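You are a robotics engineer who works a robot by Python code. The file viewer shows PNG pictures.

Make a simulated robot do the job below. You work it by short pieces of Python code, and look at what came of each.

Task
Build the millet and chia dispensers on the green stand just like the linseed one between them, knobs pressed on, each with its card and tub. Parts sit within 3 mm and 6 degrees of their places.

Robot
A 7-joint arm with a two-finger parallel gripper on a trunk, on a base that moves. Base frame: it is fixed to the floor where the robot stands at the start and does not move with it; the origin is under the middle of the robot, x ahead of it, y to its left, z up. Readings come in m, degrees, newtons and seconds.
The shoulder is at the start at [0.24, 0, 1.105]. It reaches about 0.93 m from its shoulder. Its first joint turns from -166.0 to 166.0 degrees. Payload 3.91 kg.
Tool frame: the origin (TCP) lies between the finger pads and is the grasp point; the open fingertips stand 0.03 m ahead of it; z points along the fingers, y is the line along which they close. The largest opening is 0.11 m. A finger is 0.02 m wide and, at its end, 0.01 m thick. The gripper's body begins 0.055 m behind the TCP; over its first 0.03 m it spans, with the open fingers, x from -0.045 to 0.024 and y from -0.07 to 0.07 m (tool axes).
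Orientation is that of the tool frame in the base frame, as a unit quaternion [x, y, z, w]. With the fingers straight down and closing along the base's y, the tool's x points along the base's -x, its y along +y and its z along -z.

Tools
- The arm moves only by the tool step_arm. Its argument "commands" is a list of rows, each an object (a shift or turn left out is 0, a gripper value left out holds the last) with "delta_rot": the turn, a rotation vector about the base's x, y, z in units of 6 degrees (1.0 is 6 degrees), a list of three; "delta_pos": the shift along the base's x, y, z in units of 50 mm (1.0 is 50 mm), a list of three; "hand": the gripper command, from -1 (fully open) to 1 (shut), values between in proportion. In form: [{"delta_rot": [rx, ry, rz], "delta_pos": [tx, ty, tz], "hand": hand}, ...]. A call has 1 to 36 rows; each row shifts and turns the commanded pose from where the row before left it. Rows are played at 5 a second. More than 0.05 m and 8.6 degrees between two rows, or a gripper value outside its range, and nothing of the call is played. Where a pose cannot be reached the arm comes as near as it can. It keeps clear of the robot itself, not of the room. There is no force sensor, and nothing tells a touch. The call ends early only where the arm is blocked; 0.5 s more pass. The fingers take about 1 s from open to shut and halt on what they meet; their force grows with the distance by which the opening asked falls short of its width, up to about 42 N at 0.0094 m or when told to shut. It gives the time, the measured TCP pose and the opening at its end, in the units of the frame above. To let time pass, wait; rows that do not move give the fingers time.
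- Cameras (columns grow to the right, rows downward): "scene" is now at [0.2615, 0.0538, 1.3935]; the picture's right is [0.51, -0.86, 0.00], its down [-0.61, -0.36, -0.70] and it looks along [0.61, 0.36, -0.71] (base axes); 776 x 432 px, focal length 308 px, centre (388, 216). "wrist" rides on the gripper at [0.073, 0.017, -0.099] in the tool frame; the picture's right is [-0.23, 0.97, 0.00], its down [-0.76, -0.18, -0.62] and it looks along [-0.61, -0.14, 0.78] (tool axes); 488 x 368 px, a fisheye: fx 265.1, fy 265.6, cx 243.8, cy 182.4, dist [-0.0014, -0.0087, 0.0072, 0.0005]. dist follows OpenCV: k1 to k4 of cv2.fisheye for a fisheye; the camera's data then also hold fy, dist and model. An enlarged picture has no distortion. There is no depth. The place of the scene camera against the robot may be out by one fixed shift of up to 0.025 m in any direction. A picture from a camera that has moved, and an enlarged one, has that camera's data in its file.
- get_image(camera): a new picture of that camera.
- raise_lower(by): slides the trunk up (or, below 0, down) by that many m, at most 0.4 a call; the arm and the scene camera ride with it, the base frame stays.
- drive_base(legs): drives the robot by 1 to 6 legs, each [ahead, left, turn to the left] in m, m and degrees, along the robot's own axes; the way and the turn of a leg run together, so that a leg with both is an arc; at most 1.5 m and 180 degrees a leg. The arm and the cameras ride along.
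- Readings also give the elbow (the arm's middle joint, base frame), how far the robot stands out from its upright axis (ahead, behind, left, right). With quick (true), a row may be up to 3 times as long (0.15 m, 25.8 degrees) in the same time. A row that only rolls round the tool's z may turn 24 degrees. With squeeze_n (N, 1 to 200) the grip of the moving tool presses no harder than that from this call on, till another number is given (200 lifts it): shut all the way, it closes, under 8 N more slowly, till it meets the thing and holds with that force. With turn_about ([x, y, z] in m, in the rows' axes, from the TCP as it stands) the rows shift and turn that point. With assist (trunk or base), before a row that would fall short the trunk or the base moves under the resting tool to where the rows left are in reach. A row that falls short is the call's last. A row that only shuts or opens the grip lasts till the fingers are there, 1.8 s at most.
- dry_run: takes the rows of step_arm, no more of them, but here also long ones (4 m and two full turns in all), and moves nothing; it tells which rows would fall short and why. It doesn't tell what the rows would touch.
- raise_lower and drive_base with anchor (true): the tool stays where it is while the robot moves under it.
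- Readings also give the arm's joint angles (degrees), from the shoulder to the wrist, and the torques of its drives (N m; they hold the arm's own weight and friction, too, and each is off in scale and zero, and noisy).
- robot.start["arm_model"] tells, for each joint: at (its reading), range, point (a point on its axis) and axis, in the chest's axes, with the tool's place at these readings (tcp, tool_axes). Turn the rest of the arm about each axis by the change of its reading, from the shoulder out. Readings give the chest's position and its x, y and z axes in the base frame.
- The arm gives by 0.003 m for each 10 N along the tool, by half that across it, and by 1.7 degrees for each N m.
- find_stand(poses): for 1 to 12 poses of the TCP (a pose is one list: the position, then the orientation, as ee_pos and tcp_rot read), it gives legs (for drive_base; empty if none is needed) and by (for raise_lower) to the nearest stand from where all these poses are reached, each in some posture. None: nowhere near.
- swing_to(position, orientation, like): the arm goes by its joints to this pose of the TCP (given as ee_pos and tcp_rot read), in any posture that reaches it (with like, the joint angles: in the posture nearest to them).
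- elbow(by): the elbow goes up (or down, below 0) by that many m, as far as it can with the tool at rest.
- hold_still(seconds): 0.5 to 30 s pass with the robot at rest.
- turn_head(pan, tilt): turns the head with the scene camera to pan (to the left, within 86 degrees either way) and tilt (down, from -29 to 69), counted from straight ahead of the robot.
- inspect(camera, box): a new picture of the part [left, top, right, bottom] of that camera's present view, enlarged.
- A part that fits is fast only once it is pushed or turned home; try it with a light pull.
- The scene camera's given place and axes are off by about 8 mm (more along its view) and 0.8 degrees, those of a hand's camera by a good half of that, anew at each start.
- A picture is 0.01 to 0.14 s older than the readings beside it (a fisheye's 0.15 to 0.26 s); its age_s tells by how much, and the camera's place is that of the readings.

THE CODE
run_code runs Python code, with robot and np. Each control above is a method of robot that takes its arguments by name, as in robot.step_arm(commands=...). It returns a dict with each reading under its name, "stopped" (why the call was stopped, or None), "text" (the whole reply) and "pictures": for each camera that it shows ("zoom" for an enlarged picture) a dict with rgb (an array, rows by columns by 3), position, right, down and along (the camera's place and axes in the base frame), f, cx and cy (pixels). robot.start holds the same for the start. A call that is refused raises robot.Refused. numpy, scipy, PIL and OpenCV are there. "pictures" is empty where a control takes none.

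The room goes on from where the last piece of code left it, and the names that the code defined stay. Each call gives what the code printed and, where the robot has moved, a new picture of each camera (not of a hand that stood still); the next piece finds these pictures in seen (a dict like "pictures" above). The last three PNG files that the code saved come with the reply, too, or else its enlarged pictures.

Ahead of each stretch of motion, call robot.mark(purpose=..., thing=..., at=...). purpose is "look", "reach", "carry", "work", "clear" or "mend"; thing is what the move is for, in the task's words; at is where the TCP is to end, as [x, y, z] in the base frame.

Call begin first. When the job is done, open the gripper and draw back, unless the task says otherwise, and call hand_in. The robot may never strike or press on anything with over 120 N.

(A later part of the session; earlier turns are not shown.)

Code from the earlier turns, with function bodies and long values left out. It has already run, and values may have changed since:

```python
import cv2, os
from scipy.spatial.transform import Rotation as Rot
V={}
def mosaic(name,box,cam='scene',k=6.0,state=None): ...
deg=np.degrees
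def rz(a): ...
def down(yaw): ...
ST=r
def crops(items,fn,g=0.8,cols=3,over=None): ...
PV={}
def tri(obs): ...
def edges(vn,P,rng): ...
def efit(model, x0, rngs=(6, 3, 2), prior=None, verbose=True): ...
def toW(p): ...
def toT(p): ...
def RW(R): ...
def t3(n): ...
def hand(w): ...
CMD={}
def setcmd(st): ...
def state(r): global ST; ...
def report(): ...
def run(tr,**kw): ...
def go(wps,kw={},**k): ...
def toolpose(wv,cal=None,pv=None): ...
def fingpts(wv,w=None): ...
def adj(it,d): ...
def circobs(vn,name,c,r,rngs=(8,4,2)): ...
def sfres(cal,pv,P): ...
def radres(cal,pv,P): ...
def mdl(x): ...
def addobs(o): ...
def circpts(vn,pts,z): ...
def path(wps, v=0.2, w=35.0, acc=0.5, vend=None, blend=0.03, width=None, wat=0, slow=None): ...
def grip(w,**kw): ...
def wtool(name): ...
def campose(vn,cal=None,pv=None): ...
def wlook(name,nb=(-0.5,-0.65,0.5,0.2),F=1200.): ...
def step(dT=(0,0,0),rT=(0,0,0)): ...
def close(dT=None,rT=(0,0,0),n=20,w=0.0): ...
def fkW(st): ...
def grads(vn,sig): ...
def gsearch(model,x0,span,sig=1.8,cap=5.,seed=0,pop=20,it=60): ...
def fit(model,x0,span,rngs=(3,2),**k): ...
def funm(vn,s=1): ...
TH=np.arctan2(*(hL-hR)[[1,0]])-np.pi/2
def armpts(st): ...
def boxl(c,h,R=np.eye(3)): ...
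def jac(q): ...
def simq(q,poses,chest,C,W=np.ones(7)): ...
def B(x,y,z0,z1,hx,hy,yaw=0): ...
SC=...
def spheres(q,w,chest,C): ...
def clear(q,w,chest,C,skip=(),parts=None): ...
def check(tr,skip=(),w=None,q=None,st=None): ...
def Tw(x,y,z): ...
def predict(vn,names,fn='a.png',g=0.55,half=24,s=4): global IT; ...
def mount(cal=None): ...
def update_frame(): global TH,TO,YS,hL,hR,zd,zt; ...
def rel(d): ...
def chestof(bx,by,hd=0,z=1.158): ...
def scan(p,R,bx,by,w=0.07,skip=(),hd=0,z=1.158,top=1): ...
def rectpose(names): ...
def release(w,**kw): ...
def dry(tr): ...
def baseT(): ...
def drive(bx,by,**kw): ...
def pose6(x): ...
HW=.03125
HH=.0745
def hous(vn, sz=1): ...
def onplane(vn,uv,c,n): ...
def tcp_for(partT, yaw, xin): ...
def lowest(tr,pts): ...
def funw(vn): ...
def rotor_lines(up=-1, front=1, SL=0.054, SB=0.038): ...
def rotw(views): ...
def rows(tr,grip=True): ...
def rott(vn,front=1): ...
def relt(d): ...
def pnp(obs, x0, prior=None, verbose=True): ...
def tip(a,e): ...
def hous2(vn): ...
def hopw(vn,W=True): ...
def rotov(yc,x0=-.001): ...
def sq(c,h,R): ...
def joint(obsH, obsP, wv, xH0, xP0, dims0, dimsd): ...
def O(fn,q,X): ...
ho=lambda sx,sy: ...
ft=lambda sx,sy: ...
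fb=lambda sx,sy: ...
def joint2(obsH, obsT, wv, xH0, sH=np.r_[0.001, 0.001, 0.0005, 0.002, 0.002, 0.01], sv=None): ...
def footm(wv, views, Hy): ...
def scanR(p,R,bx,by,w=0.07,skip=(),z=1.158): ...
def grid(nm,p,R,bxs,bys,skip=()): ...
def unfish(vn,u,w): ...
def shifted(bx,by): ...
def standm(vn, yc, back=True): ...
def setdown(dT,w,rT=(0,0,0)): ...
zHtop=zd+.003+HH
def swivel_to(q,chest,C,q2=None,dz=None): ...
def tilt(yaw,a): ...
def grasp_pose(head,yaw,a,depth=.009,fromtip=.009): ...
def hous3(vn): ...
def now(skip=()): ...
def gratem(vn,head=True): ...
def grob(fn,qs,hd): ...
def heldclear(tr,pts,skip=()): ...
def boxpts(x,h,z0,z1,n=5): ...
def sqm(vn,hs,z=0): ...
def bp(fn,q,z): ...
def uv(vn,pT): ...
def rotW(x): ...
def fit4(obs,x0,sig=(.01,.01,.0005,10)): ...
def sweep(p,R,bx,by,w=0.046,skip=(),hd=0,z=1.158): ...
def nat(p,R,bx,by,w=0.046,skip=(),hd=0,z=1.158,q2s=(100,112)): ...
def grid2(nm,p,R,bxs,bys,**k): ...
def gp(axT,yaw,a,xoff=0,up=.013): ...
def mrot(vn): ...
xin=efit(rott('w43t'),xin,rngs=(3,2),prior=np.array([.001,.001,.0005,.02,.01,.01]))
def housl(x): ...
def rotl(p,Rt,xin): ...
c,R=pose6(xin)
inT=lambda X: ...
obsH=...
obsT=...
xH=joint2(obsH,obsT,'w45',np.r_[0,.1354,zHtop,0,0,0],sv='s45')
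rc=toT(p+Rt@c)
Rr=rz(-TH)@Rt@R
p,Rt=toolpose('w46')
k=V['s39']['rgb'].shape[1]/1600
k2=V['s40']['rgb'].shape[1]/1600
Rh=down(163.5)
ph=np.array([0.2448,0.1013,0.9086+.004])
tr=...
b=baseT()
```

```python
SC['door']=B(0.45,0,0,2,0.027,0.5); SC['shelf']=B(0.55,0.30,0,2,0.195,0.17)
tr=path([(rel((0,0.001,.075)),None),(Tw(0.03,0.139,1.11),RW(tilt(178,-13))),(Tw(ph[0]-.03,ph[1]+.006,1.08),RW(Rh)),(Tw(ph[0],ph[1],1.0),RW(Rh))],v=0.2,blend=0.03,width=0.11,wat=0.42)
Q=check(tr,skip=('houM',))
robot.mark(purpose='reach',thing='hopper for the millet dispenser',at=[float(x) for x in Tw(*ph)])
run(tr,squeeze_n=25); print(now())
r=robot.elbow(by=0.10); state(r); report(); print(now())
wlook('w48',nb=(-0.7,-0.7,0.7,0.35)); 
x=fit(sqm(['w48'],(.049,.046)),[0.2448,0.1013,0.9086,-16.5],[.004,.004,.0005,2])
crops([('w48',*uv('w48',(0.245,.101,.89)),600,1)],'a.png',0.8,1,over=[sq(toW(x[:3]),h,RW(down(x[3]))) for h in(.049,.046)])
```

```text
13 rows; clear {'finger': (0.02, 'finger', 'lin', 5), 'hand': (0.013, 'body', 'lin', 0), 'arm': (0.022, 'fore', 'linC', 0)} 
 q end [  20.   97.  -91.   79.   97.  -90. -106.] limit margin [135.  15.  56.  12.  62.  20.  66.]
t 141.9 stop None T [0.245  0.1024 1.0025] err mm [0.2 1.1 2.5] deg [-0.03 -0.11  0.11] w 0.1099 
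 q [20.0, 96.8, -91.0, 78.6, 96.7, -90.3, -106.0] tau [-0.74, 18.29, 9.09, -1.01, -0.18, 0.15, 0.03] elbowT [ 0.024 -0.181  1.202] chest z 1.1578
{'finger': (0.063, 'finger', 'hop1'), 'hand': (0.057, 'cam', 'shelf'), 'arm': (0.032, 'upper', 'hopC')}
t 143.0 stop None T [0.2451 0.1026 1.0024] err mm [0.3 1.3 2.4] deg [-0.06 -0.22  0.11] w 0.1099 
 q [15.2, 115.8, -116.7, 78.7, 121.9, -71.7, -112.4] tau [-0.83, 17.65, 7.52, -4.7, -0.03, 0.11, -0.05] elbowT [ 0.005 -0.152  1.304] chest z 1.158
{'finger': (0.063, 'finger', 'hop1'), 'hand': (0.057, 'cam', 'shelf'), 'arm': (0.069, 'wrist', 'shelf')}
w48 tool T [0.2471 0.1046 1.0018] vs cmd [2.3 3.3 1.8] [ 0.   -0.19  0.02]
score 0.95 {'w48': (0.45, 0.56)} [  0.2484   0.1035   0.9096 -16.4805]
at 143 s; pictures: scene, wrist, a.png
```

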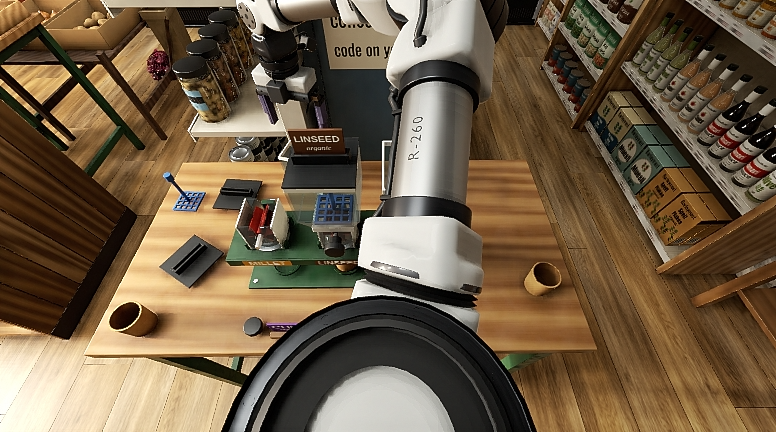

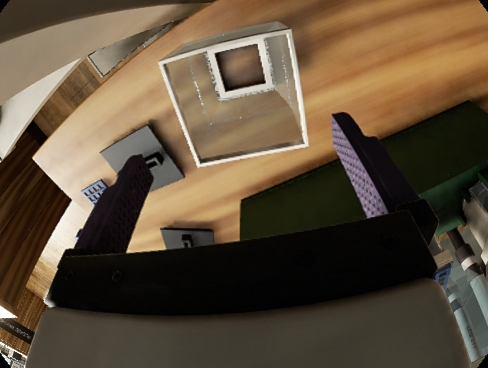

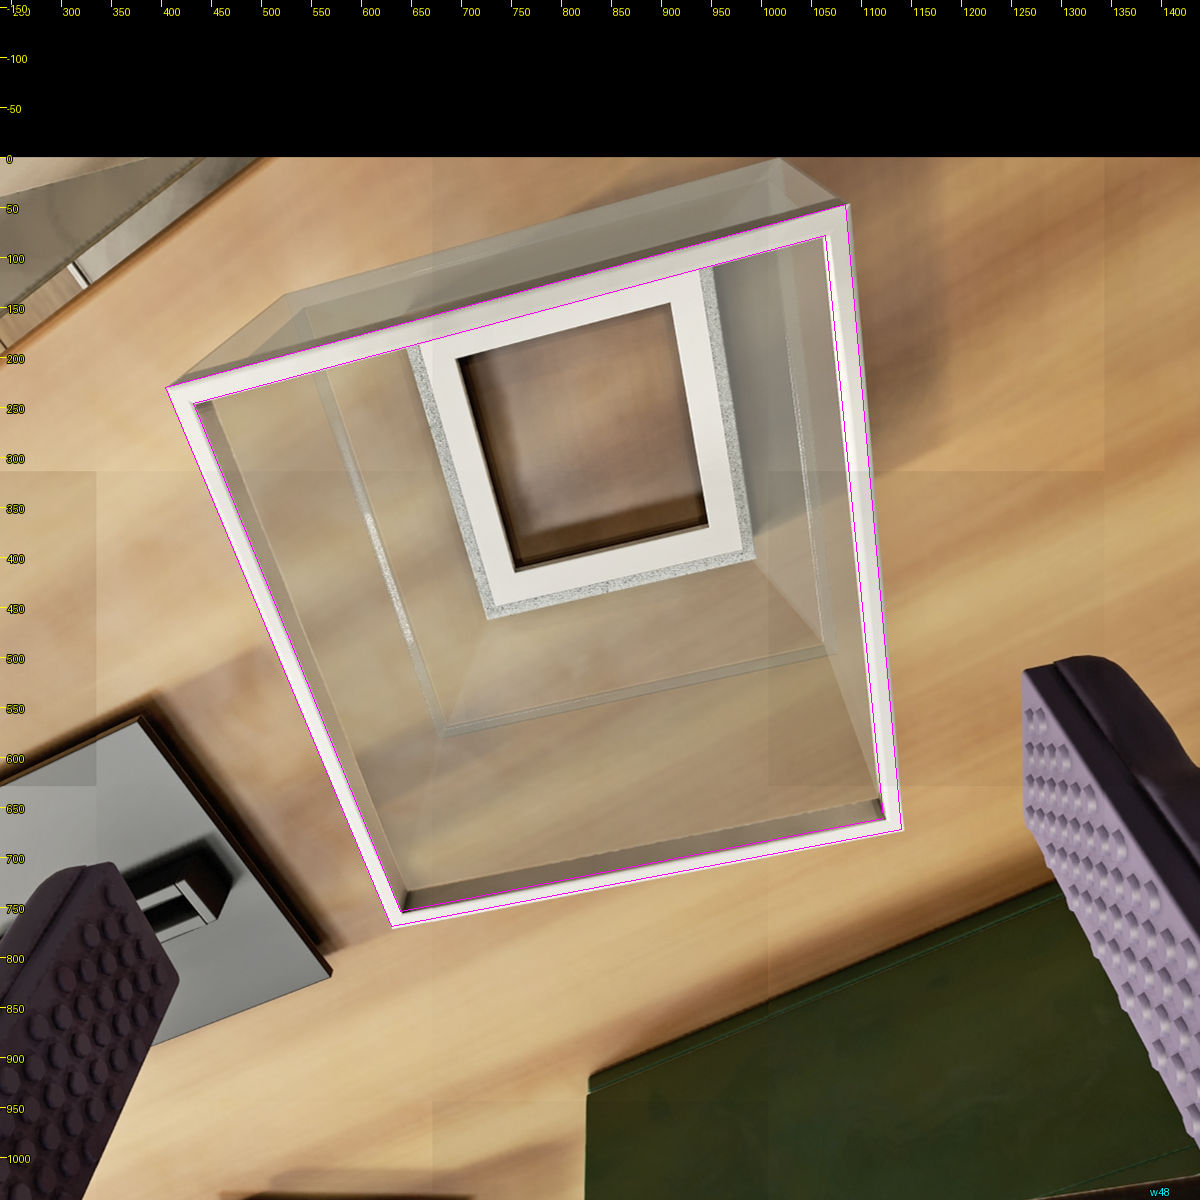

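```python
tr=path([(rel((0.001,-0.0005,-0.03)),None),(rel((0.001,-0.0005,-0.086)),None)],v=0.12,slow=(0.035,0.06)); Q=check(tr,skip=('hop1',))
run(tr); print(now(('hop1',)))
close(n=25); print(now(('hop1',)))
wlook('w49',nb=(-0.95,-0.75,0.95,0.35))
x=fit(sqm(['w49'],(.049,.046)),[0.2465,0.1025,0.9086,-16.5],[.004,.004,.002,2])
p,Rt=toolpose('w49'); xin=np.r_[(toW(x[:3])-p)@Rt,Rot.from_matrix(Rt.T@RW(down(x[3]+180))).as_rotvec()]; print(xin.round(4))
crops([('w49',1140,600,750,1)],'a.png',0.8,1,over=[sq(toW(x[:3]),h,RW(down(x[3]))) for h in(.049,.046)]+[sq(toW(x[:3]-[0,0,.1154]),.025,RW(down(x[3])))])
```

```text
7 rows; clear {'finger': (0.081, 'finger', 'shelf', 1), 'hand': (0.058, 'cam', 'shelf', 0), 'arm': (0.058, 'elbow', 'linC', 6)} 
 q end [  14.  109. -122.   79.  117.  -65. -111.] limit margin [149.   9.  25.  68.  42.  44.  60.]
t 145.0 stop None T [0.2465 0.1023 0.9131] err mm [ 0.7  1.5 -0.9] deg [-0.17 -0.19 -0.01] w 0.1099 
 q [15.6, 104.6, -115.3, 78.5, 110.5, -69.1, -108.7] tau [-1.22, 19.9, 8.47, -3.19, 0.05, 0.05, -0.03] elbowT [ 0.023 -0.157  1.235] chest z 1.1586
{'finger': (0.079, 'finger', 'shelf'), 'hand': (0.056, 'cam', 'shelf'), 'arm': (0.056, 'upper', 'hopC')}
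t 146.2 stop None T [0.2466 0.1023 0.9131] err mm [ 0.8  1.5 -0.9] deg [-0.06 -0.22  0.11] w 0.0977 
 q [15.7, 104.6, -115.3, 78.5, 110.5, -69.1, -108.7] tau [-1.54, 19.27, 8.22, -3.01, -0.01, 0.08, 0.01] elbowT [ 0.023 -0.157  1.235] chest z 1.1585
{'finger': (0.081, 'finger', 'shelf'), 'hand': (0.057, 'cam', 'shelf'), 'arm': (0.056, 'upper', 'hopC')}
w49 tool T [0.2471 0.1026 0.9144] vs cmd [1.3 1.8 0.4] [ 0.   -0.2   0.01]
score 0.93 {'w49': (0.19, 0.78)} [  0.2471   0.1026   0.91   -16.502 ]
[-0.      0.      0.0044 -0.001  -0.0034  0.0002]
at 146 s; pictures: scene, wrist, a.png
```

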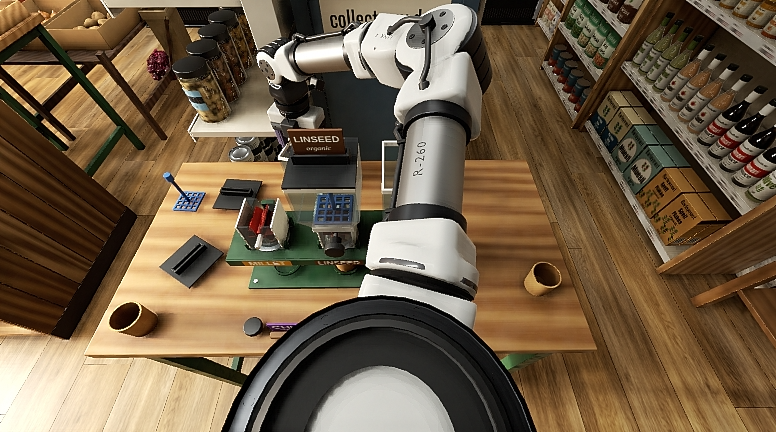

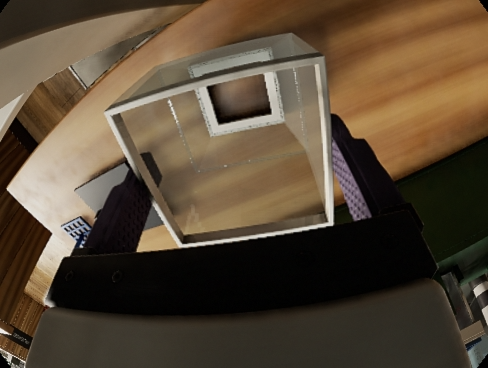

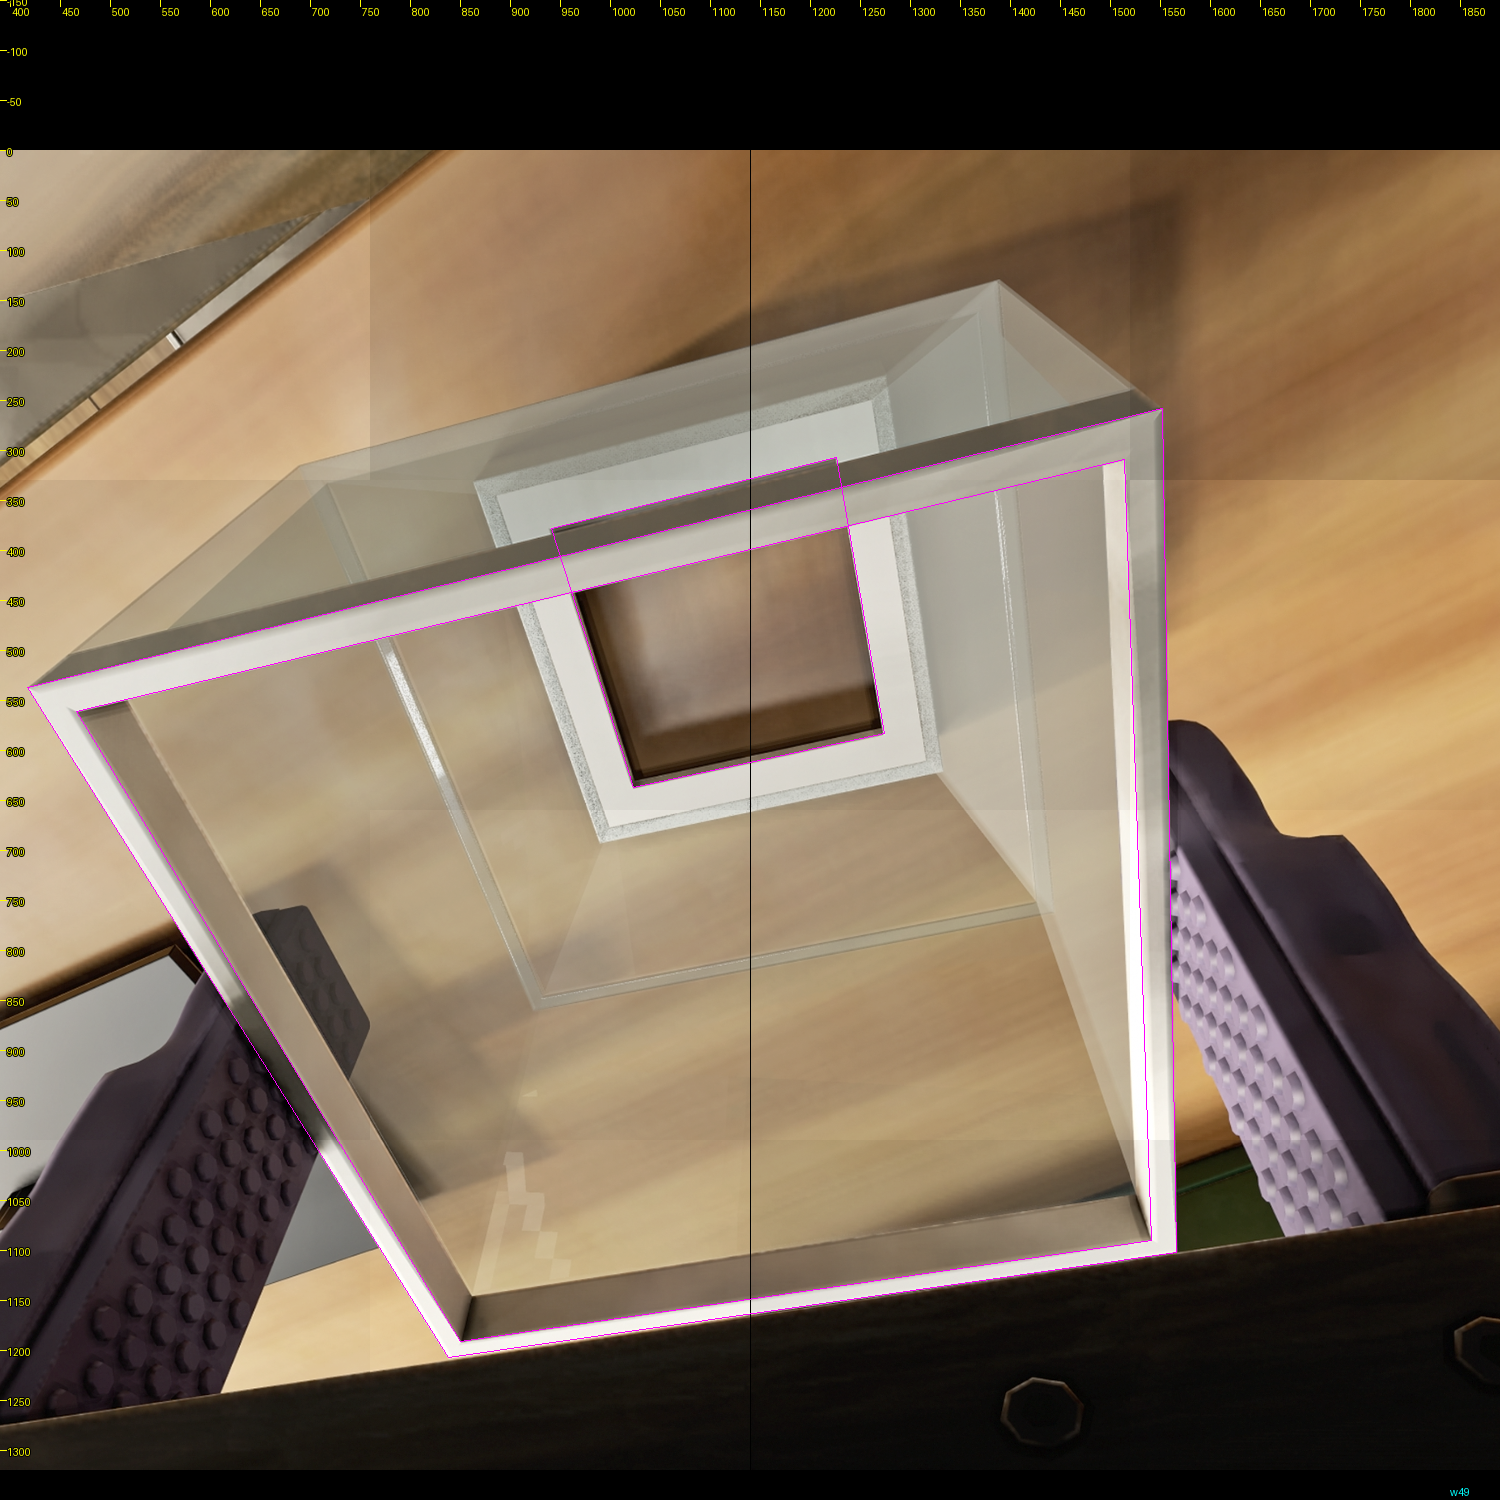

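```python
xin=np.array([0,0,0.0044,-0.001,-0.0034,0.0002]); SC.pop('hop1')
pP,RP=tcp_for((0.0,0.135,1.100),180,xin); pT=toT(pP); print(pT)
tr=path([(rel((0,0,.12)),None),(Tw(0.19,0.125,1.16),RW(down(172))),(Tw(pT[0],pT[1]-.001,1.165),RP),(Tw(pT[0],pT[1]-.001,1.124),RP)],v=0.2,blend=0.035,slow=(0.02,0.05))
Q=check(tr); heldclear(tr,np.r_[boxpts(xin,(.049,.049),0,.085),boxpts(xin,(.036,.036),.1,.13)])
robot.mark(purpose='carry',thing='hopper for the millet dispenser',at=[float(x) for x in pP])
run(tr); print(now())
wlook('w50',nb=(-0.7,-0.75,0.9,0.35)); mosaic('s50',(190,120,375,275),state=ST)
p,Rt=toolpose('w50')
def hopl(p,Rt,xin):
    c,R=pose6(xin); L=[sq(c,.049,R),sq(c+R[:,2]*.1154,.025,R),sq(c+R[:,2]*.13,.0352,R)]
    return [(p+l@Rt.T,(0,255,0)) for l in L]
its=[('w50',*uv('w50',(0,.135,.97)),390,1),('s50',*uv('s50',(0,.135,.97)),260,1.5)]
crops(its,'a.png',0.7,2,over=housl(np.r_[0,.1354,zHtop,0])+hopl(p,Rt,xin)); crops(its,'b.png',0.7,2)
```

```text
[-0.00001496  0.1349956   1.10439997]
16 rows; clear {'finger': (0.025, 'finger', 'lin', 14), 'hand': (0.035, 'body', 'linC', 15), 'arm': (0.06, 'elbow', 'linC', 0)} 
 q end [  34.  132.  -85.  119.  130.  -74. -100.] limit margin [129.  -9.  32.  28.  32.  29.  58.]
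held 9table 41table 48shelf 53shelf 67shelf 84shelf 93lin 69lin 40lin 33lin 32lin 33lin 34lin 27houM 17houM 8houM
t 149.9 stop None T [0.0016 0.1357 1.1241] err mm [1.6 1.7 0.1] deg [ 0.26 -0.07 -0.11] w 0.0977 
 q [28.6, 109.0, -73.3, 118.8, 114.3, -94.4, -86.9] tau [-0.98, 12.93, 8.83, -3.36, -0.12, 0.15, -0.06] elbowT [-0.018 -0.223  1.285] chest z 1.1583
{'finger': (0.026, 'finger', 'lin'), 'hand': (0.036, 'body', 'linC'), 'arm': (0.095, 'flange', 'linC')}
w50 tool T [0.     0.1363 1.1233] vs cmd [ 0.   2.3 -0.7] [ 0.2  -0.09 -0.09]
at 150 s; pictures: scene, wrist, a.png, b.png
```

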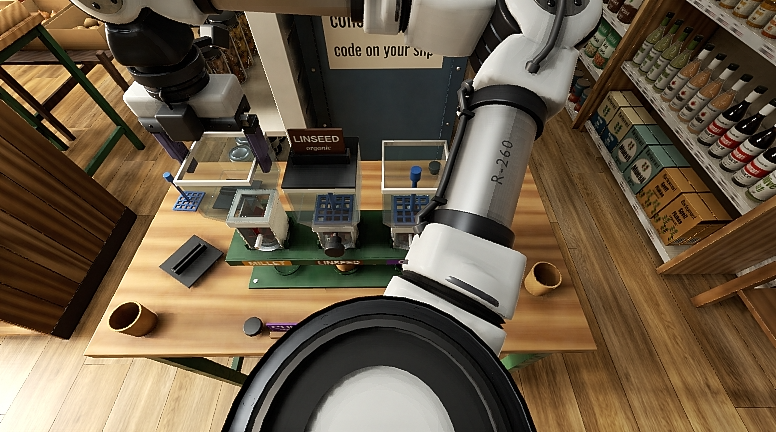

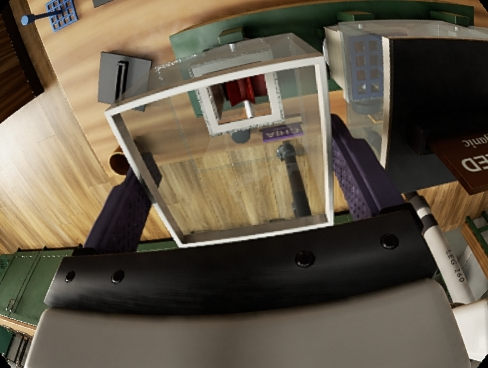

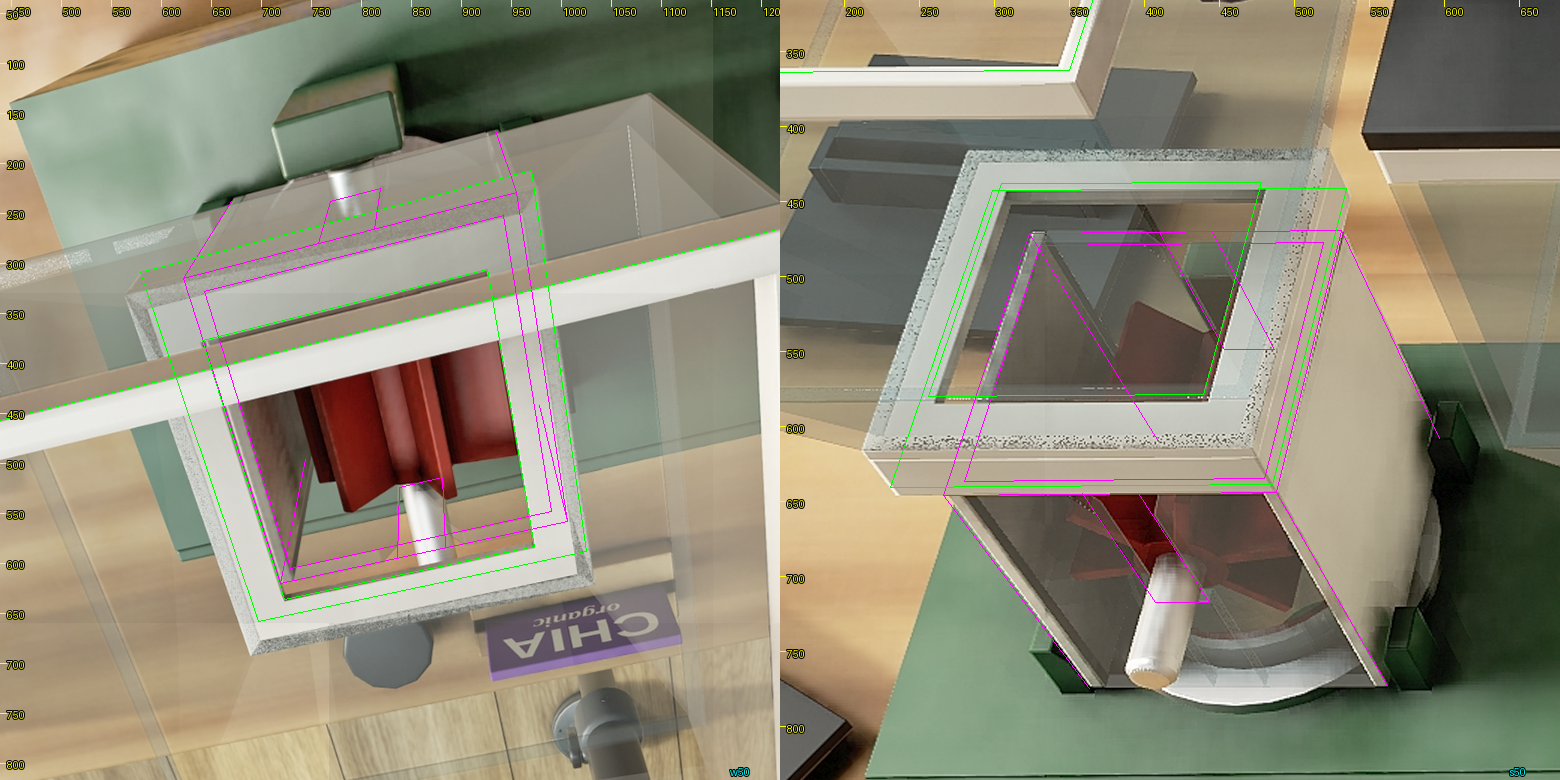

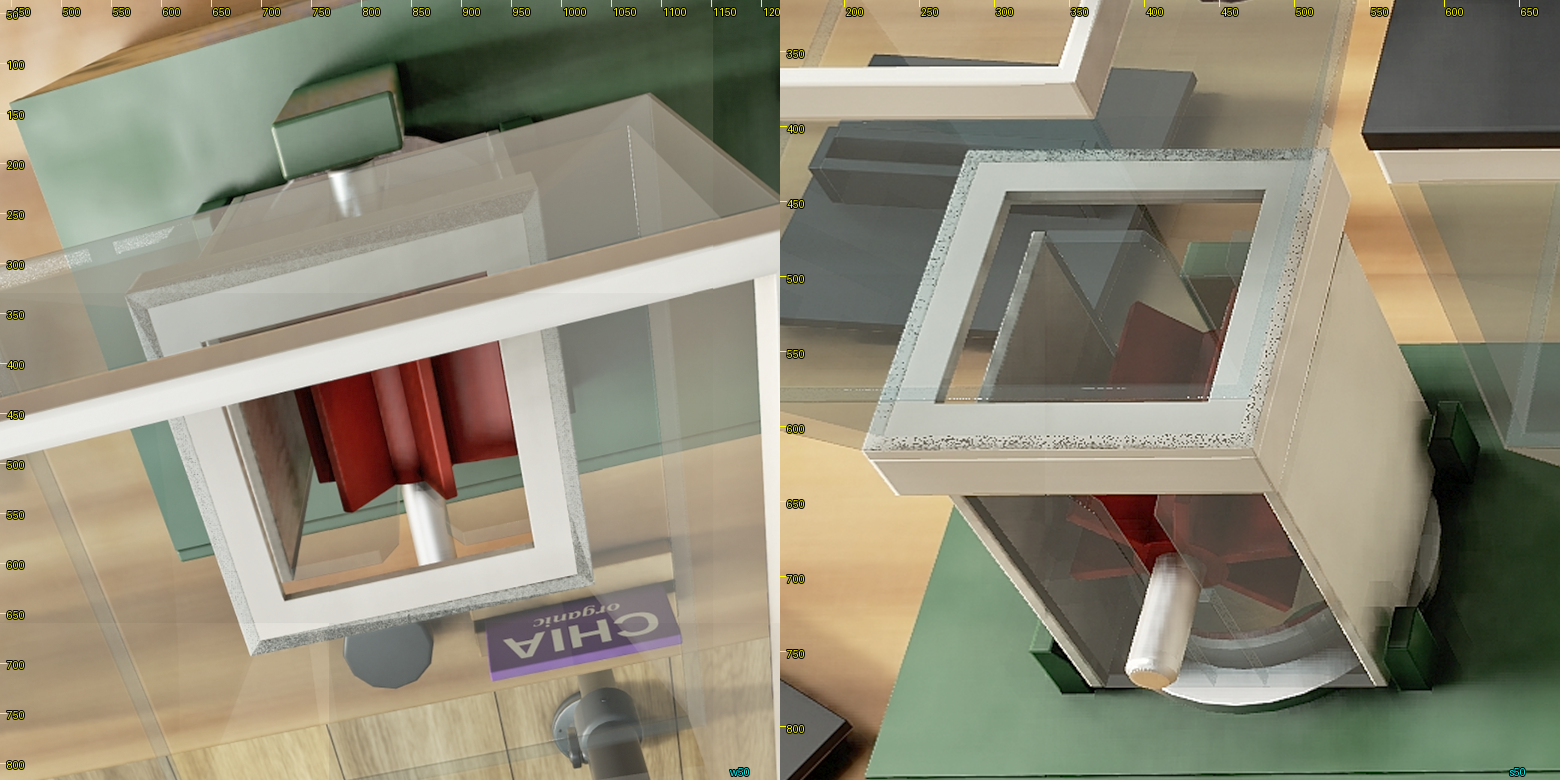

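```python
c,R=pose6(xin); inT=lambda X: c+R@np.array(X,float)
its=[('w50',*uv('w50',(-.03,.165,zHtop)),65,6),('w50',*uv('w50',(0.03,.165,zHtop)),65,6),('w50',*uv('w50',(0.03,.105,zHtop)),65,6),('w50',*uv('w50',(-.03,.105,zHtop)),65,6)]
crops(its,'c.png',0.8,2)
crops([('s50',*uv('s50',(0,.135,1.06)),390,2)],'d.png',0.8,1,over=hopl(p,Rt,xin))
```

```text
at 150 s; pictures: c.png, d.png
```

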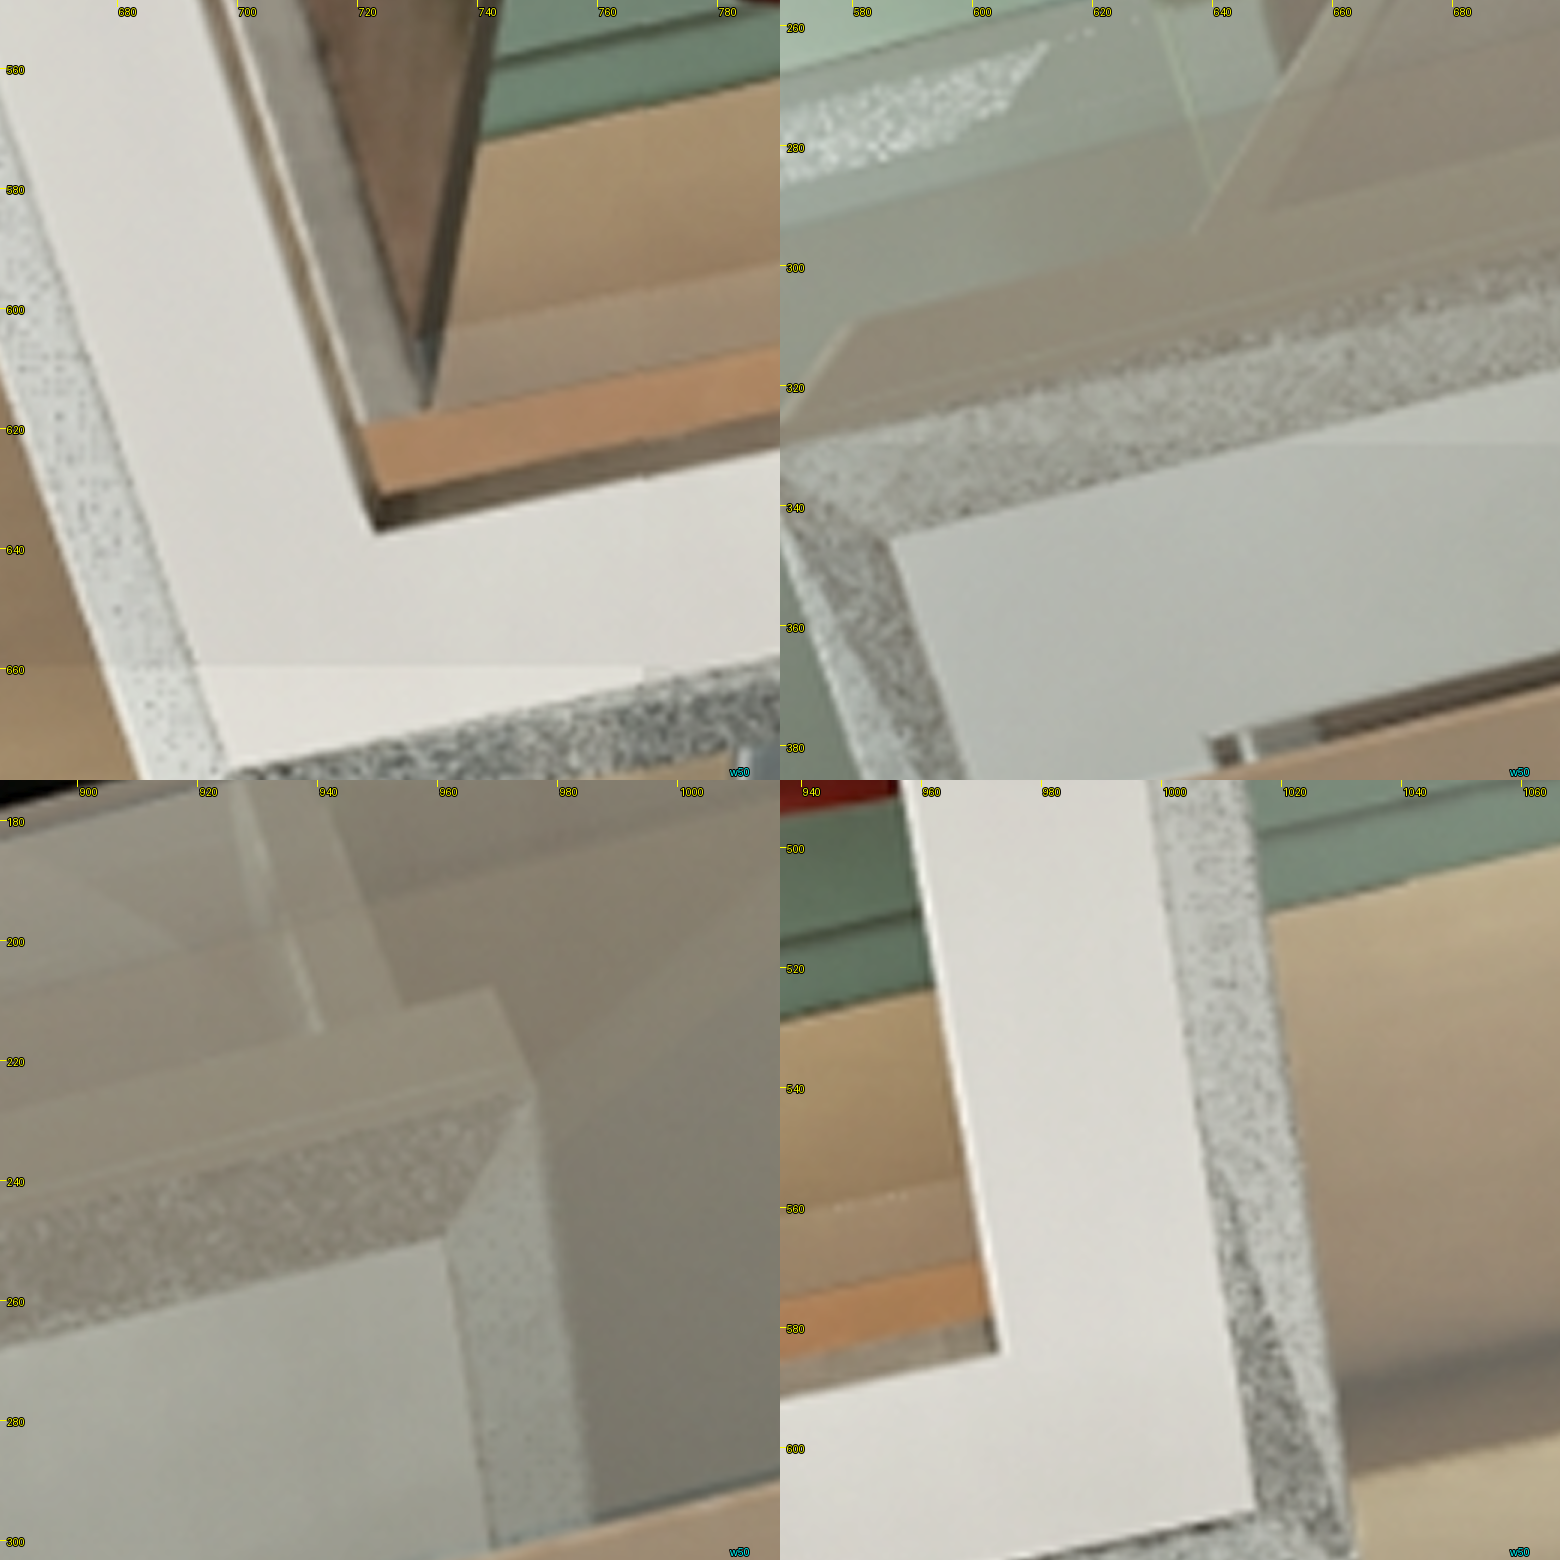

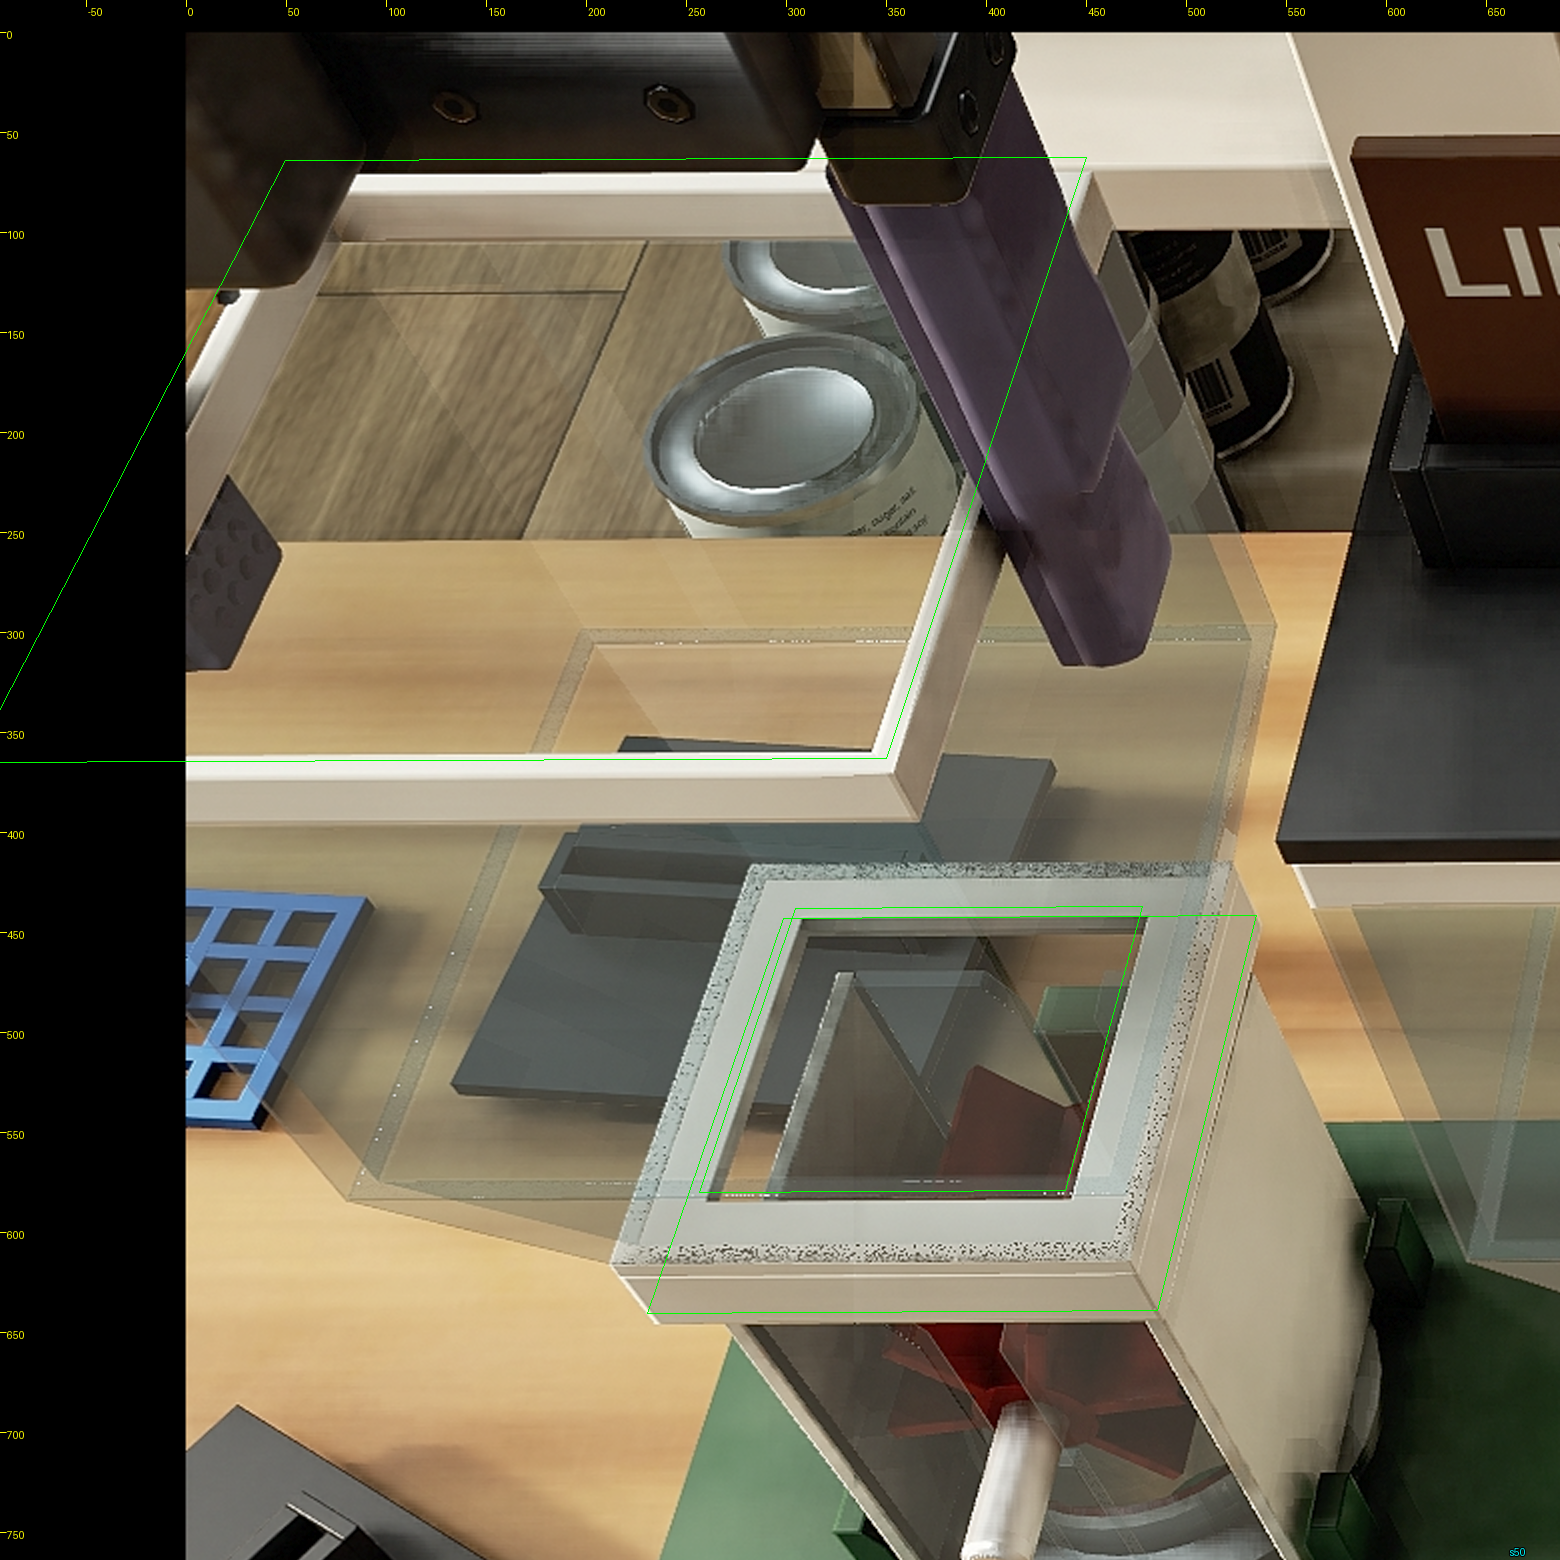

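```python
obsH=[O('c',(364,427),[HW,HW,0]),O('d',(839,973),[-HW,HW,0]),O('b',(1387,684),[HW,-HW,HH]),O('b',(1091,687),[HW,HW,HH]),
      O('b',(272,125),[-.0478,.0118,zHtop-.9565]),O('b',(393,91),[-.0478,-.0118,zHtop-.9565]),O('b',(284,180),[-.0388,.0118,zHtop-.9565]),O('b',(403,148),[-.0388,-.0118,zHtop-.9565])]
obsT=[O('d',(800,919),inT([.025,-.025,.1154])),O('d',(1148,917),inT([.025,.025,.1154])),O('d',(707,1201),inT([-.025,-.025,.1154])),O('d',(1071,1197),inT([-.025,.025,.1154])),
      O('d',(657,1324),inT([-.0352,-.0352,.13])),O('d',(893,773),inT([-.049,.049,0])),O('d',(1092,171),inT([.049,.049,0])),
      O('c',(374,534),inT([-.025,-.025,.1154])),O('c',(1002,1354),inT([-.025,.025,.1154])),O('c',(1206,737),inT([.025,-.025,.1154]))]
xH=joint2(obsH,obsT,'w50',np.r_[0,.1352,zHtop,0,0,0],sv='s50')
p,Rt=toolpose('w50'); fc=toT(p+Rt@inT([0,0,.13])); Rr=rz(-TH)@Rt@R
print('foot',fc.round(4),'tilt',deg(Rot.from_matrix(Rr@down(180).T).as_rotvec()).round(2),'housing-foot',((xH[:3]-fc)*1e3).round(1))
```

```text
H [0.0006 0.1348 0.9807] [ 0.11  0.04 -0.13] pv [-0.4 -0.1 -1.7] [ 0.01 -0.02  0.03] 
 res [-1.5 -0.   0.2 -0.2  2.   0.1  0.6 -0.6 -1.1  1.  -0.3  1.8  0.5 -1.1  0.6 -0.7  0.6 -0.2 -0.4 -0.3 -1.   0.6 -0.2  1.4 -1.6 -0.5  0.1 -0.5 -0.2  0.1  0.9 -0.8  0.2 -1.1  1.9 -0.7]
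foot [-0.      0.1367  0.9872] tilt [ 0.21 -0.12 -0.06] housing-foot [ 0.6 -1.9 -6.6]
at 150 s; pictures: none, as the robot has not moved
```

```python
run([step((0.0003,-0.0015,-0.003))])
wlook('w51',nb=(-0.7,-0.75,0.9,0.35)); mosaic('s51',(190,120,375,275),state=ST)
def track(obs,old,new,half=14,rng=40):
    # follow picked points into a new view of the same layout by template matching
    out=[]
    for vn,q,X in obs:
        if vn not in old: continue
        nv=new[old.index(vn)]; a=cv2.cvtColor(V[vn]['rgb'],cv2.COLOR_RGB2GRAY).astype(np.float32); b=cv2.cvtColor(V[nv]['rgb'],cv2.COLOR_RGB2GRAY).astype(np.float32)
        T=cv2.getRectSubPix(a,(2*half+1,)*2,tuple(float(z) for z in q)); S=cv2.getRectSubPix(b,(2*(half+rng)+1,)*2,tuple(float(z) for z in q))
        m=cv2.matchTemplate(S,T,cv2.TM_CCOEFF_NORMED); j,i=np.unravel_index(m.argmax(),m.shape); d=np.array([i,j],float)
        if 0<i<2*rng and 0<j<2*rng:
            d[0]+=.5*(m[j,i-1]-m[j,i+1])/(m[j,i-1]-2*m[j,i]+m[j,i+1]); d[1]+=.5*(m[j-1,i]-m[j+1,i])/(m[j-1,i]-2*m[j,i]+m[j+1,i])
        d-=rng; print(vn,d.round(1),round(float(m.max()),2),end='; ')
        if m.max()>0.8: out.append((nv,q+d,X))
    print(); return out
oH=track(obsH,['w50','s50'],['w51','s51'],10,16); oT=track(obsT,['w50','s50'],['w51','s51'],10,16)
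xH=joint2(oH,oT,'w51',np.r_[0,.1352,zHtop,0,0,0],sv='s51')
p,Rt=toolpose('w51'); fc=toT(p+Rt@inT([0,0,.13])); Rr=rz(-TH)@Rt@R
print('foot',fc.round(4),'tilt',deg(Rot.from_matrix(Rr@down(180).T).as_rotvec()).round(2),'housing-foot',((xH[:3]-fc)*1e3).round(1))
its=[('w51',*uv('w51',(0,.135,.97)),390,1),('s51',*uv('s51',(0,.135,.97)),260,1.5)]
crops(its,'a.png',0.7,2,over=housl(np.r_[xH[:3],0])+hopl(p,Rt,xin))
```

```text
t 150.3 stop None T [0.0018 0.1354 1.1207] err mm [ 1.5  2.9 -0.3] deg [ 0.13 -0.17 -0.1 ] w 0.0977 
 q [28.8, 108.8, -73.5, 119.1, 114.0, -94.2, -86.9] tau [-0.88, 11.91, 8.92, -3.37, -0.09, 0.11, 0.0] elbowT [-0.011 -0.226  1.284] chest z 1.1582
w51 tool T [0.001  0.1359 1.121 ] vs cmd [0.7 3.4 0. ] [ 0.18 -0.02 -0.1 ]
w50 [0.3 0.5] 0.89; s50 [-0.2  0.1] 0.85; s50 [ 0. -0.] 1.0; s50 [-0.  0.] 1.0; w50 [-4.4  3.9] 0.98; w50 [-4.   3.7] 0.99; w50 [-4.2  3.9] 0.98; w50 [-4.1  3.8] 0.96; 
s50 [8.1 5. ] 1.0; s50 [7.2 5.2] 0.97; s50 [8.7 4.9] 0.95; s50 [8.  4.8] 0.97; s50 [9.3 4.6] 0.96; s50 [10.2  7.6] 0.98; s50 [11.3  0.3] 0.74; w50 [0. 0.] 1.0; w50 [-0.  0.] 1.0; w50 [0.1 0.1] 0.93; 
H [0.0009 0.1345 0.9802] [0.24 0.03 0.01] pv [-0.9 -0.8 -1.9] [ 0.08 -0.09  0.05] 
 res [-4.7  5.   2.1  0.4  3.6  0.4  2.2 -0.1 -1.4  0.5 -0.3  0.9  0.3 -1.4  1.  -1.5 -0.3 -0.3 -1.1 -0.4 -1.9  0.3 -1.1  1.3 -3.  -0.9 -0.  -1.   0.9 -0.9  0.3 -1.2  1.8 -0.9]
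foot [0.0004 0.1358 0.9846] tilt [ 0.26 -0.1  -0.05] housing-foot [ 0.5 -1.3 -4.5]
at 150 s; pictures: scene, wrist, a.png
```

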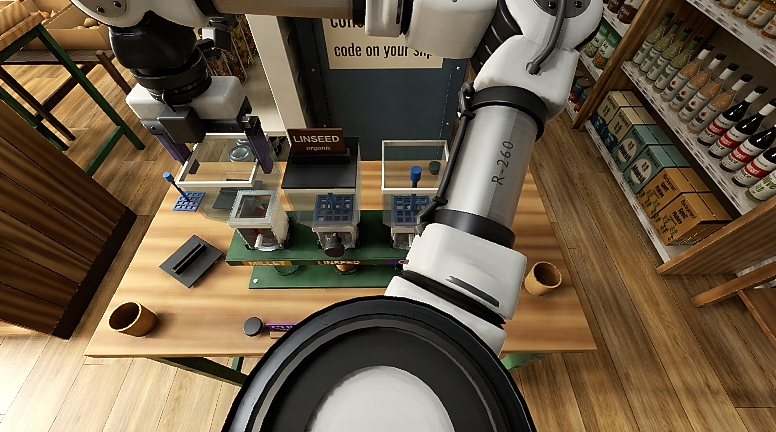

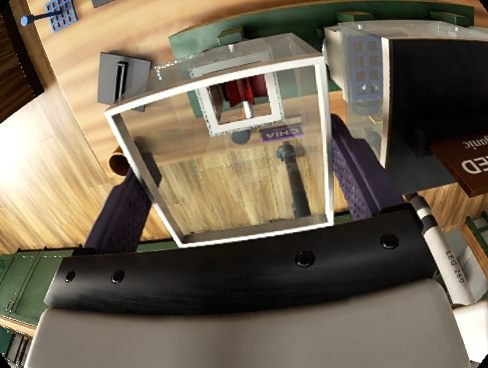

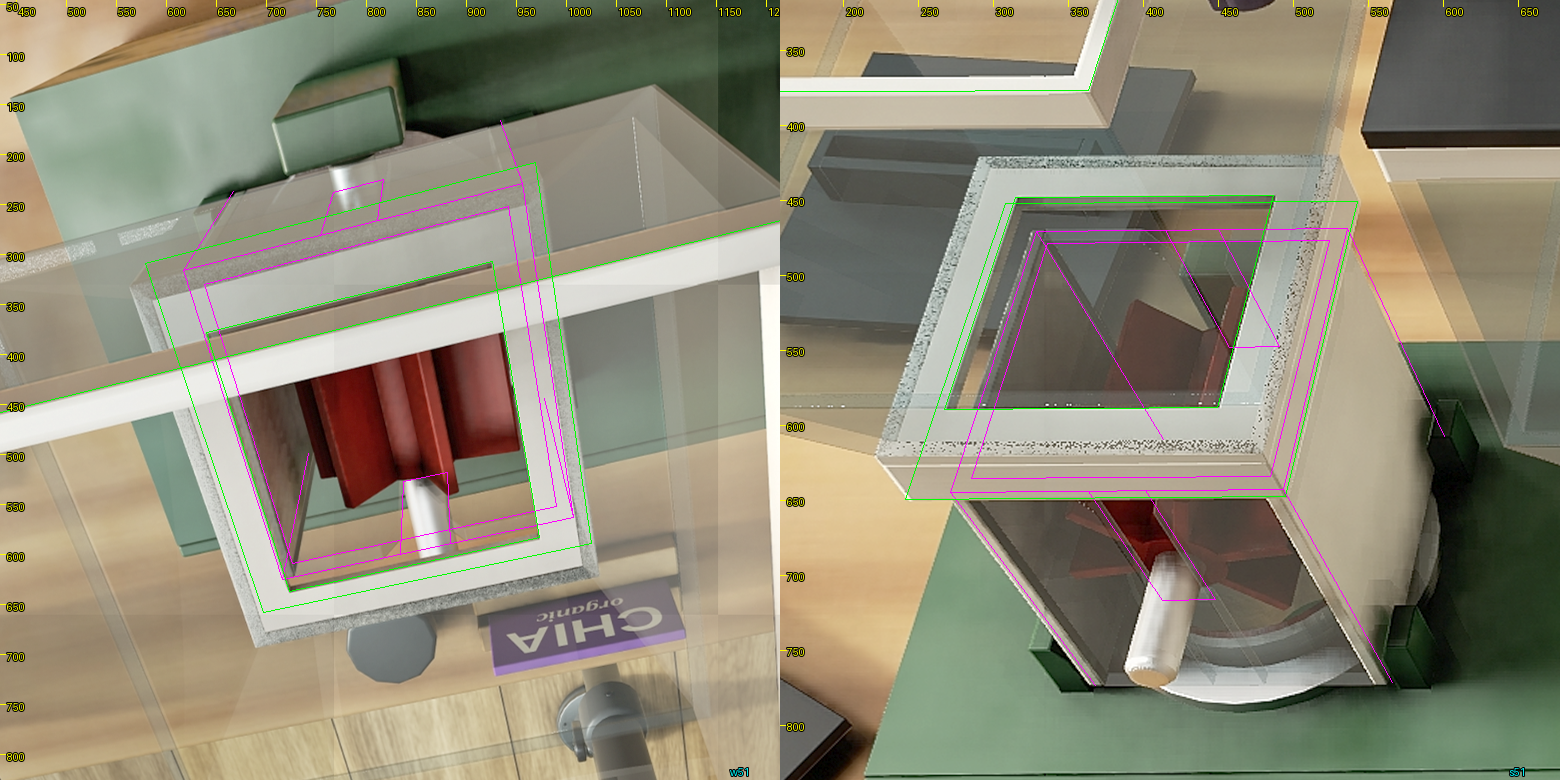

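```python
PV.pop('w51',None); PV.pop('s51',None)
xH=joint2(oH[1:],oT,'w51',np.r_[0,.1352,zHtop,0,0,0],sv='s51')
p,Rt=toolpose('w51'); fc=toT(p+Rt@inT([0,0,.13])); Rr=rz(-TH)@Rt@R
print('foot',fc.round(4),'tilt',deg(Rot.from_matrix(Rr@down(180).T).as_rotvec()).round(2),'housing-foot',((xH[:3]-fc)*1e3).round(1))
crops([('w51',720,600,50,8),('w50',720,600,50,8)],'a.png',0.8,2,over=housl(np.r_[xH[:3],0]))
```

```text
H [0.0008 0.1349 0.9805] [ 0.03  0.04 -0.56] pv [-1.  -0.7 -2. ] [ 0.01 -0.08  0.11] 
 res [ 1.6 -0.8  1.5  0.7  0.6 -1.2 -1.8  0.3 -0.2  2.4 -0.6 -1.3  0.6  0.2  0.2  0.2 -0.6 -0.2 -1.1  0.8 -0.4  1.5 -2.1 -0.3  0.3 -1.   0.9 -0.9  0.3 -1.2  1.8 -0.9]
foot [0.0003 0.1356 0.9845] tilt [ 0.19 -0.1   0.01] housing-foot [ 0.5 -0.7 -4. ]
at 150 s; pictures: a.png
```

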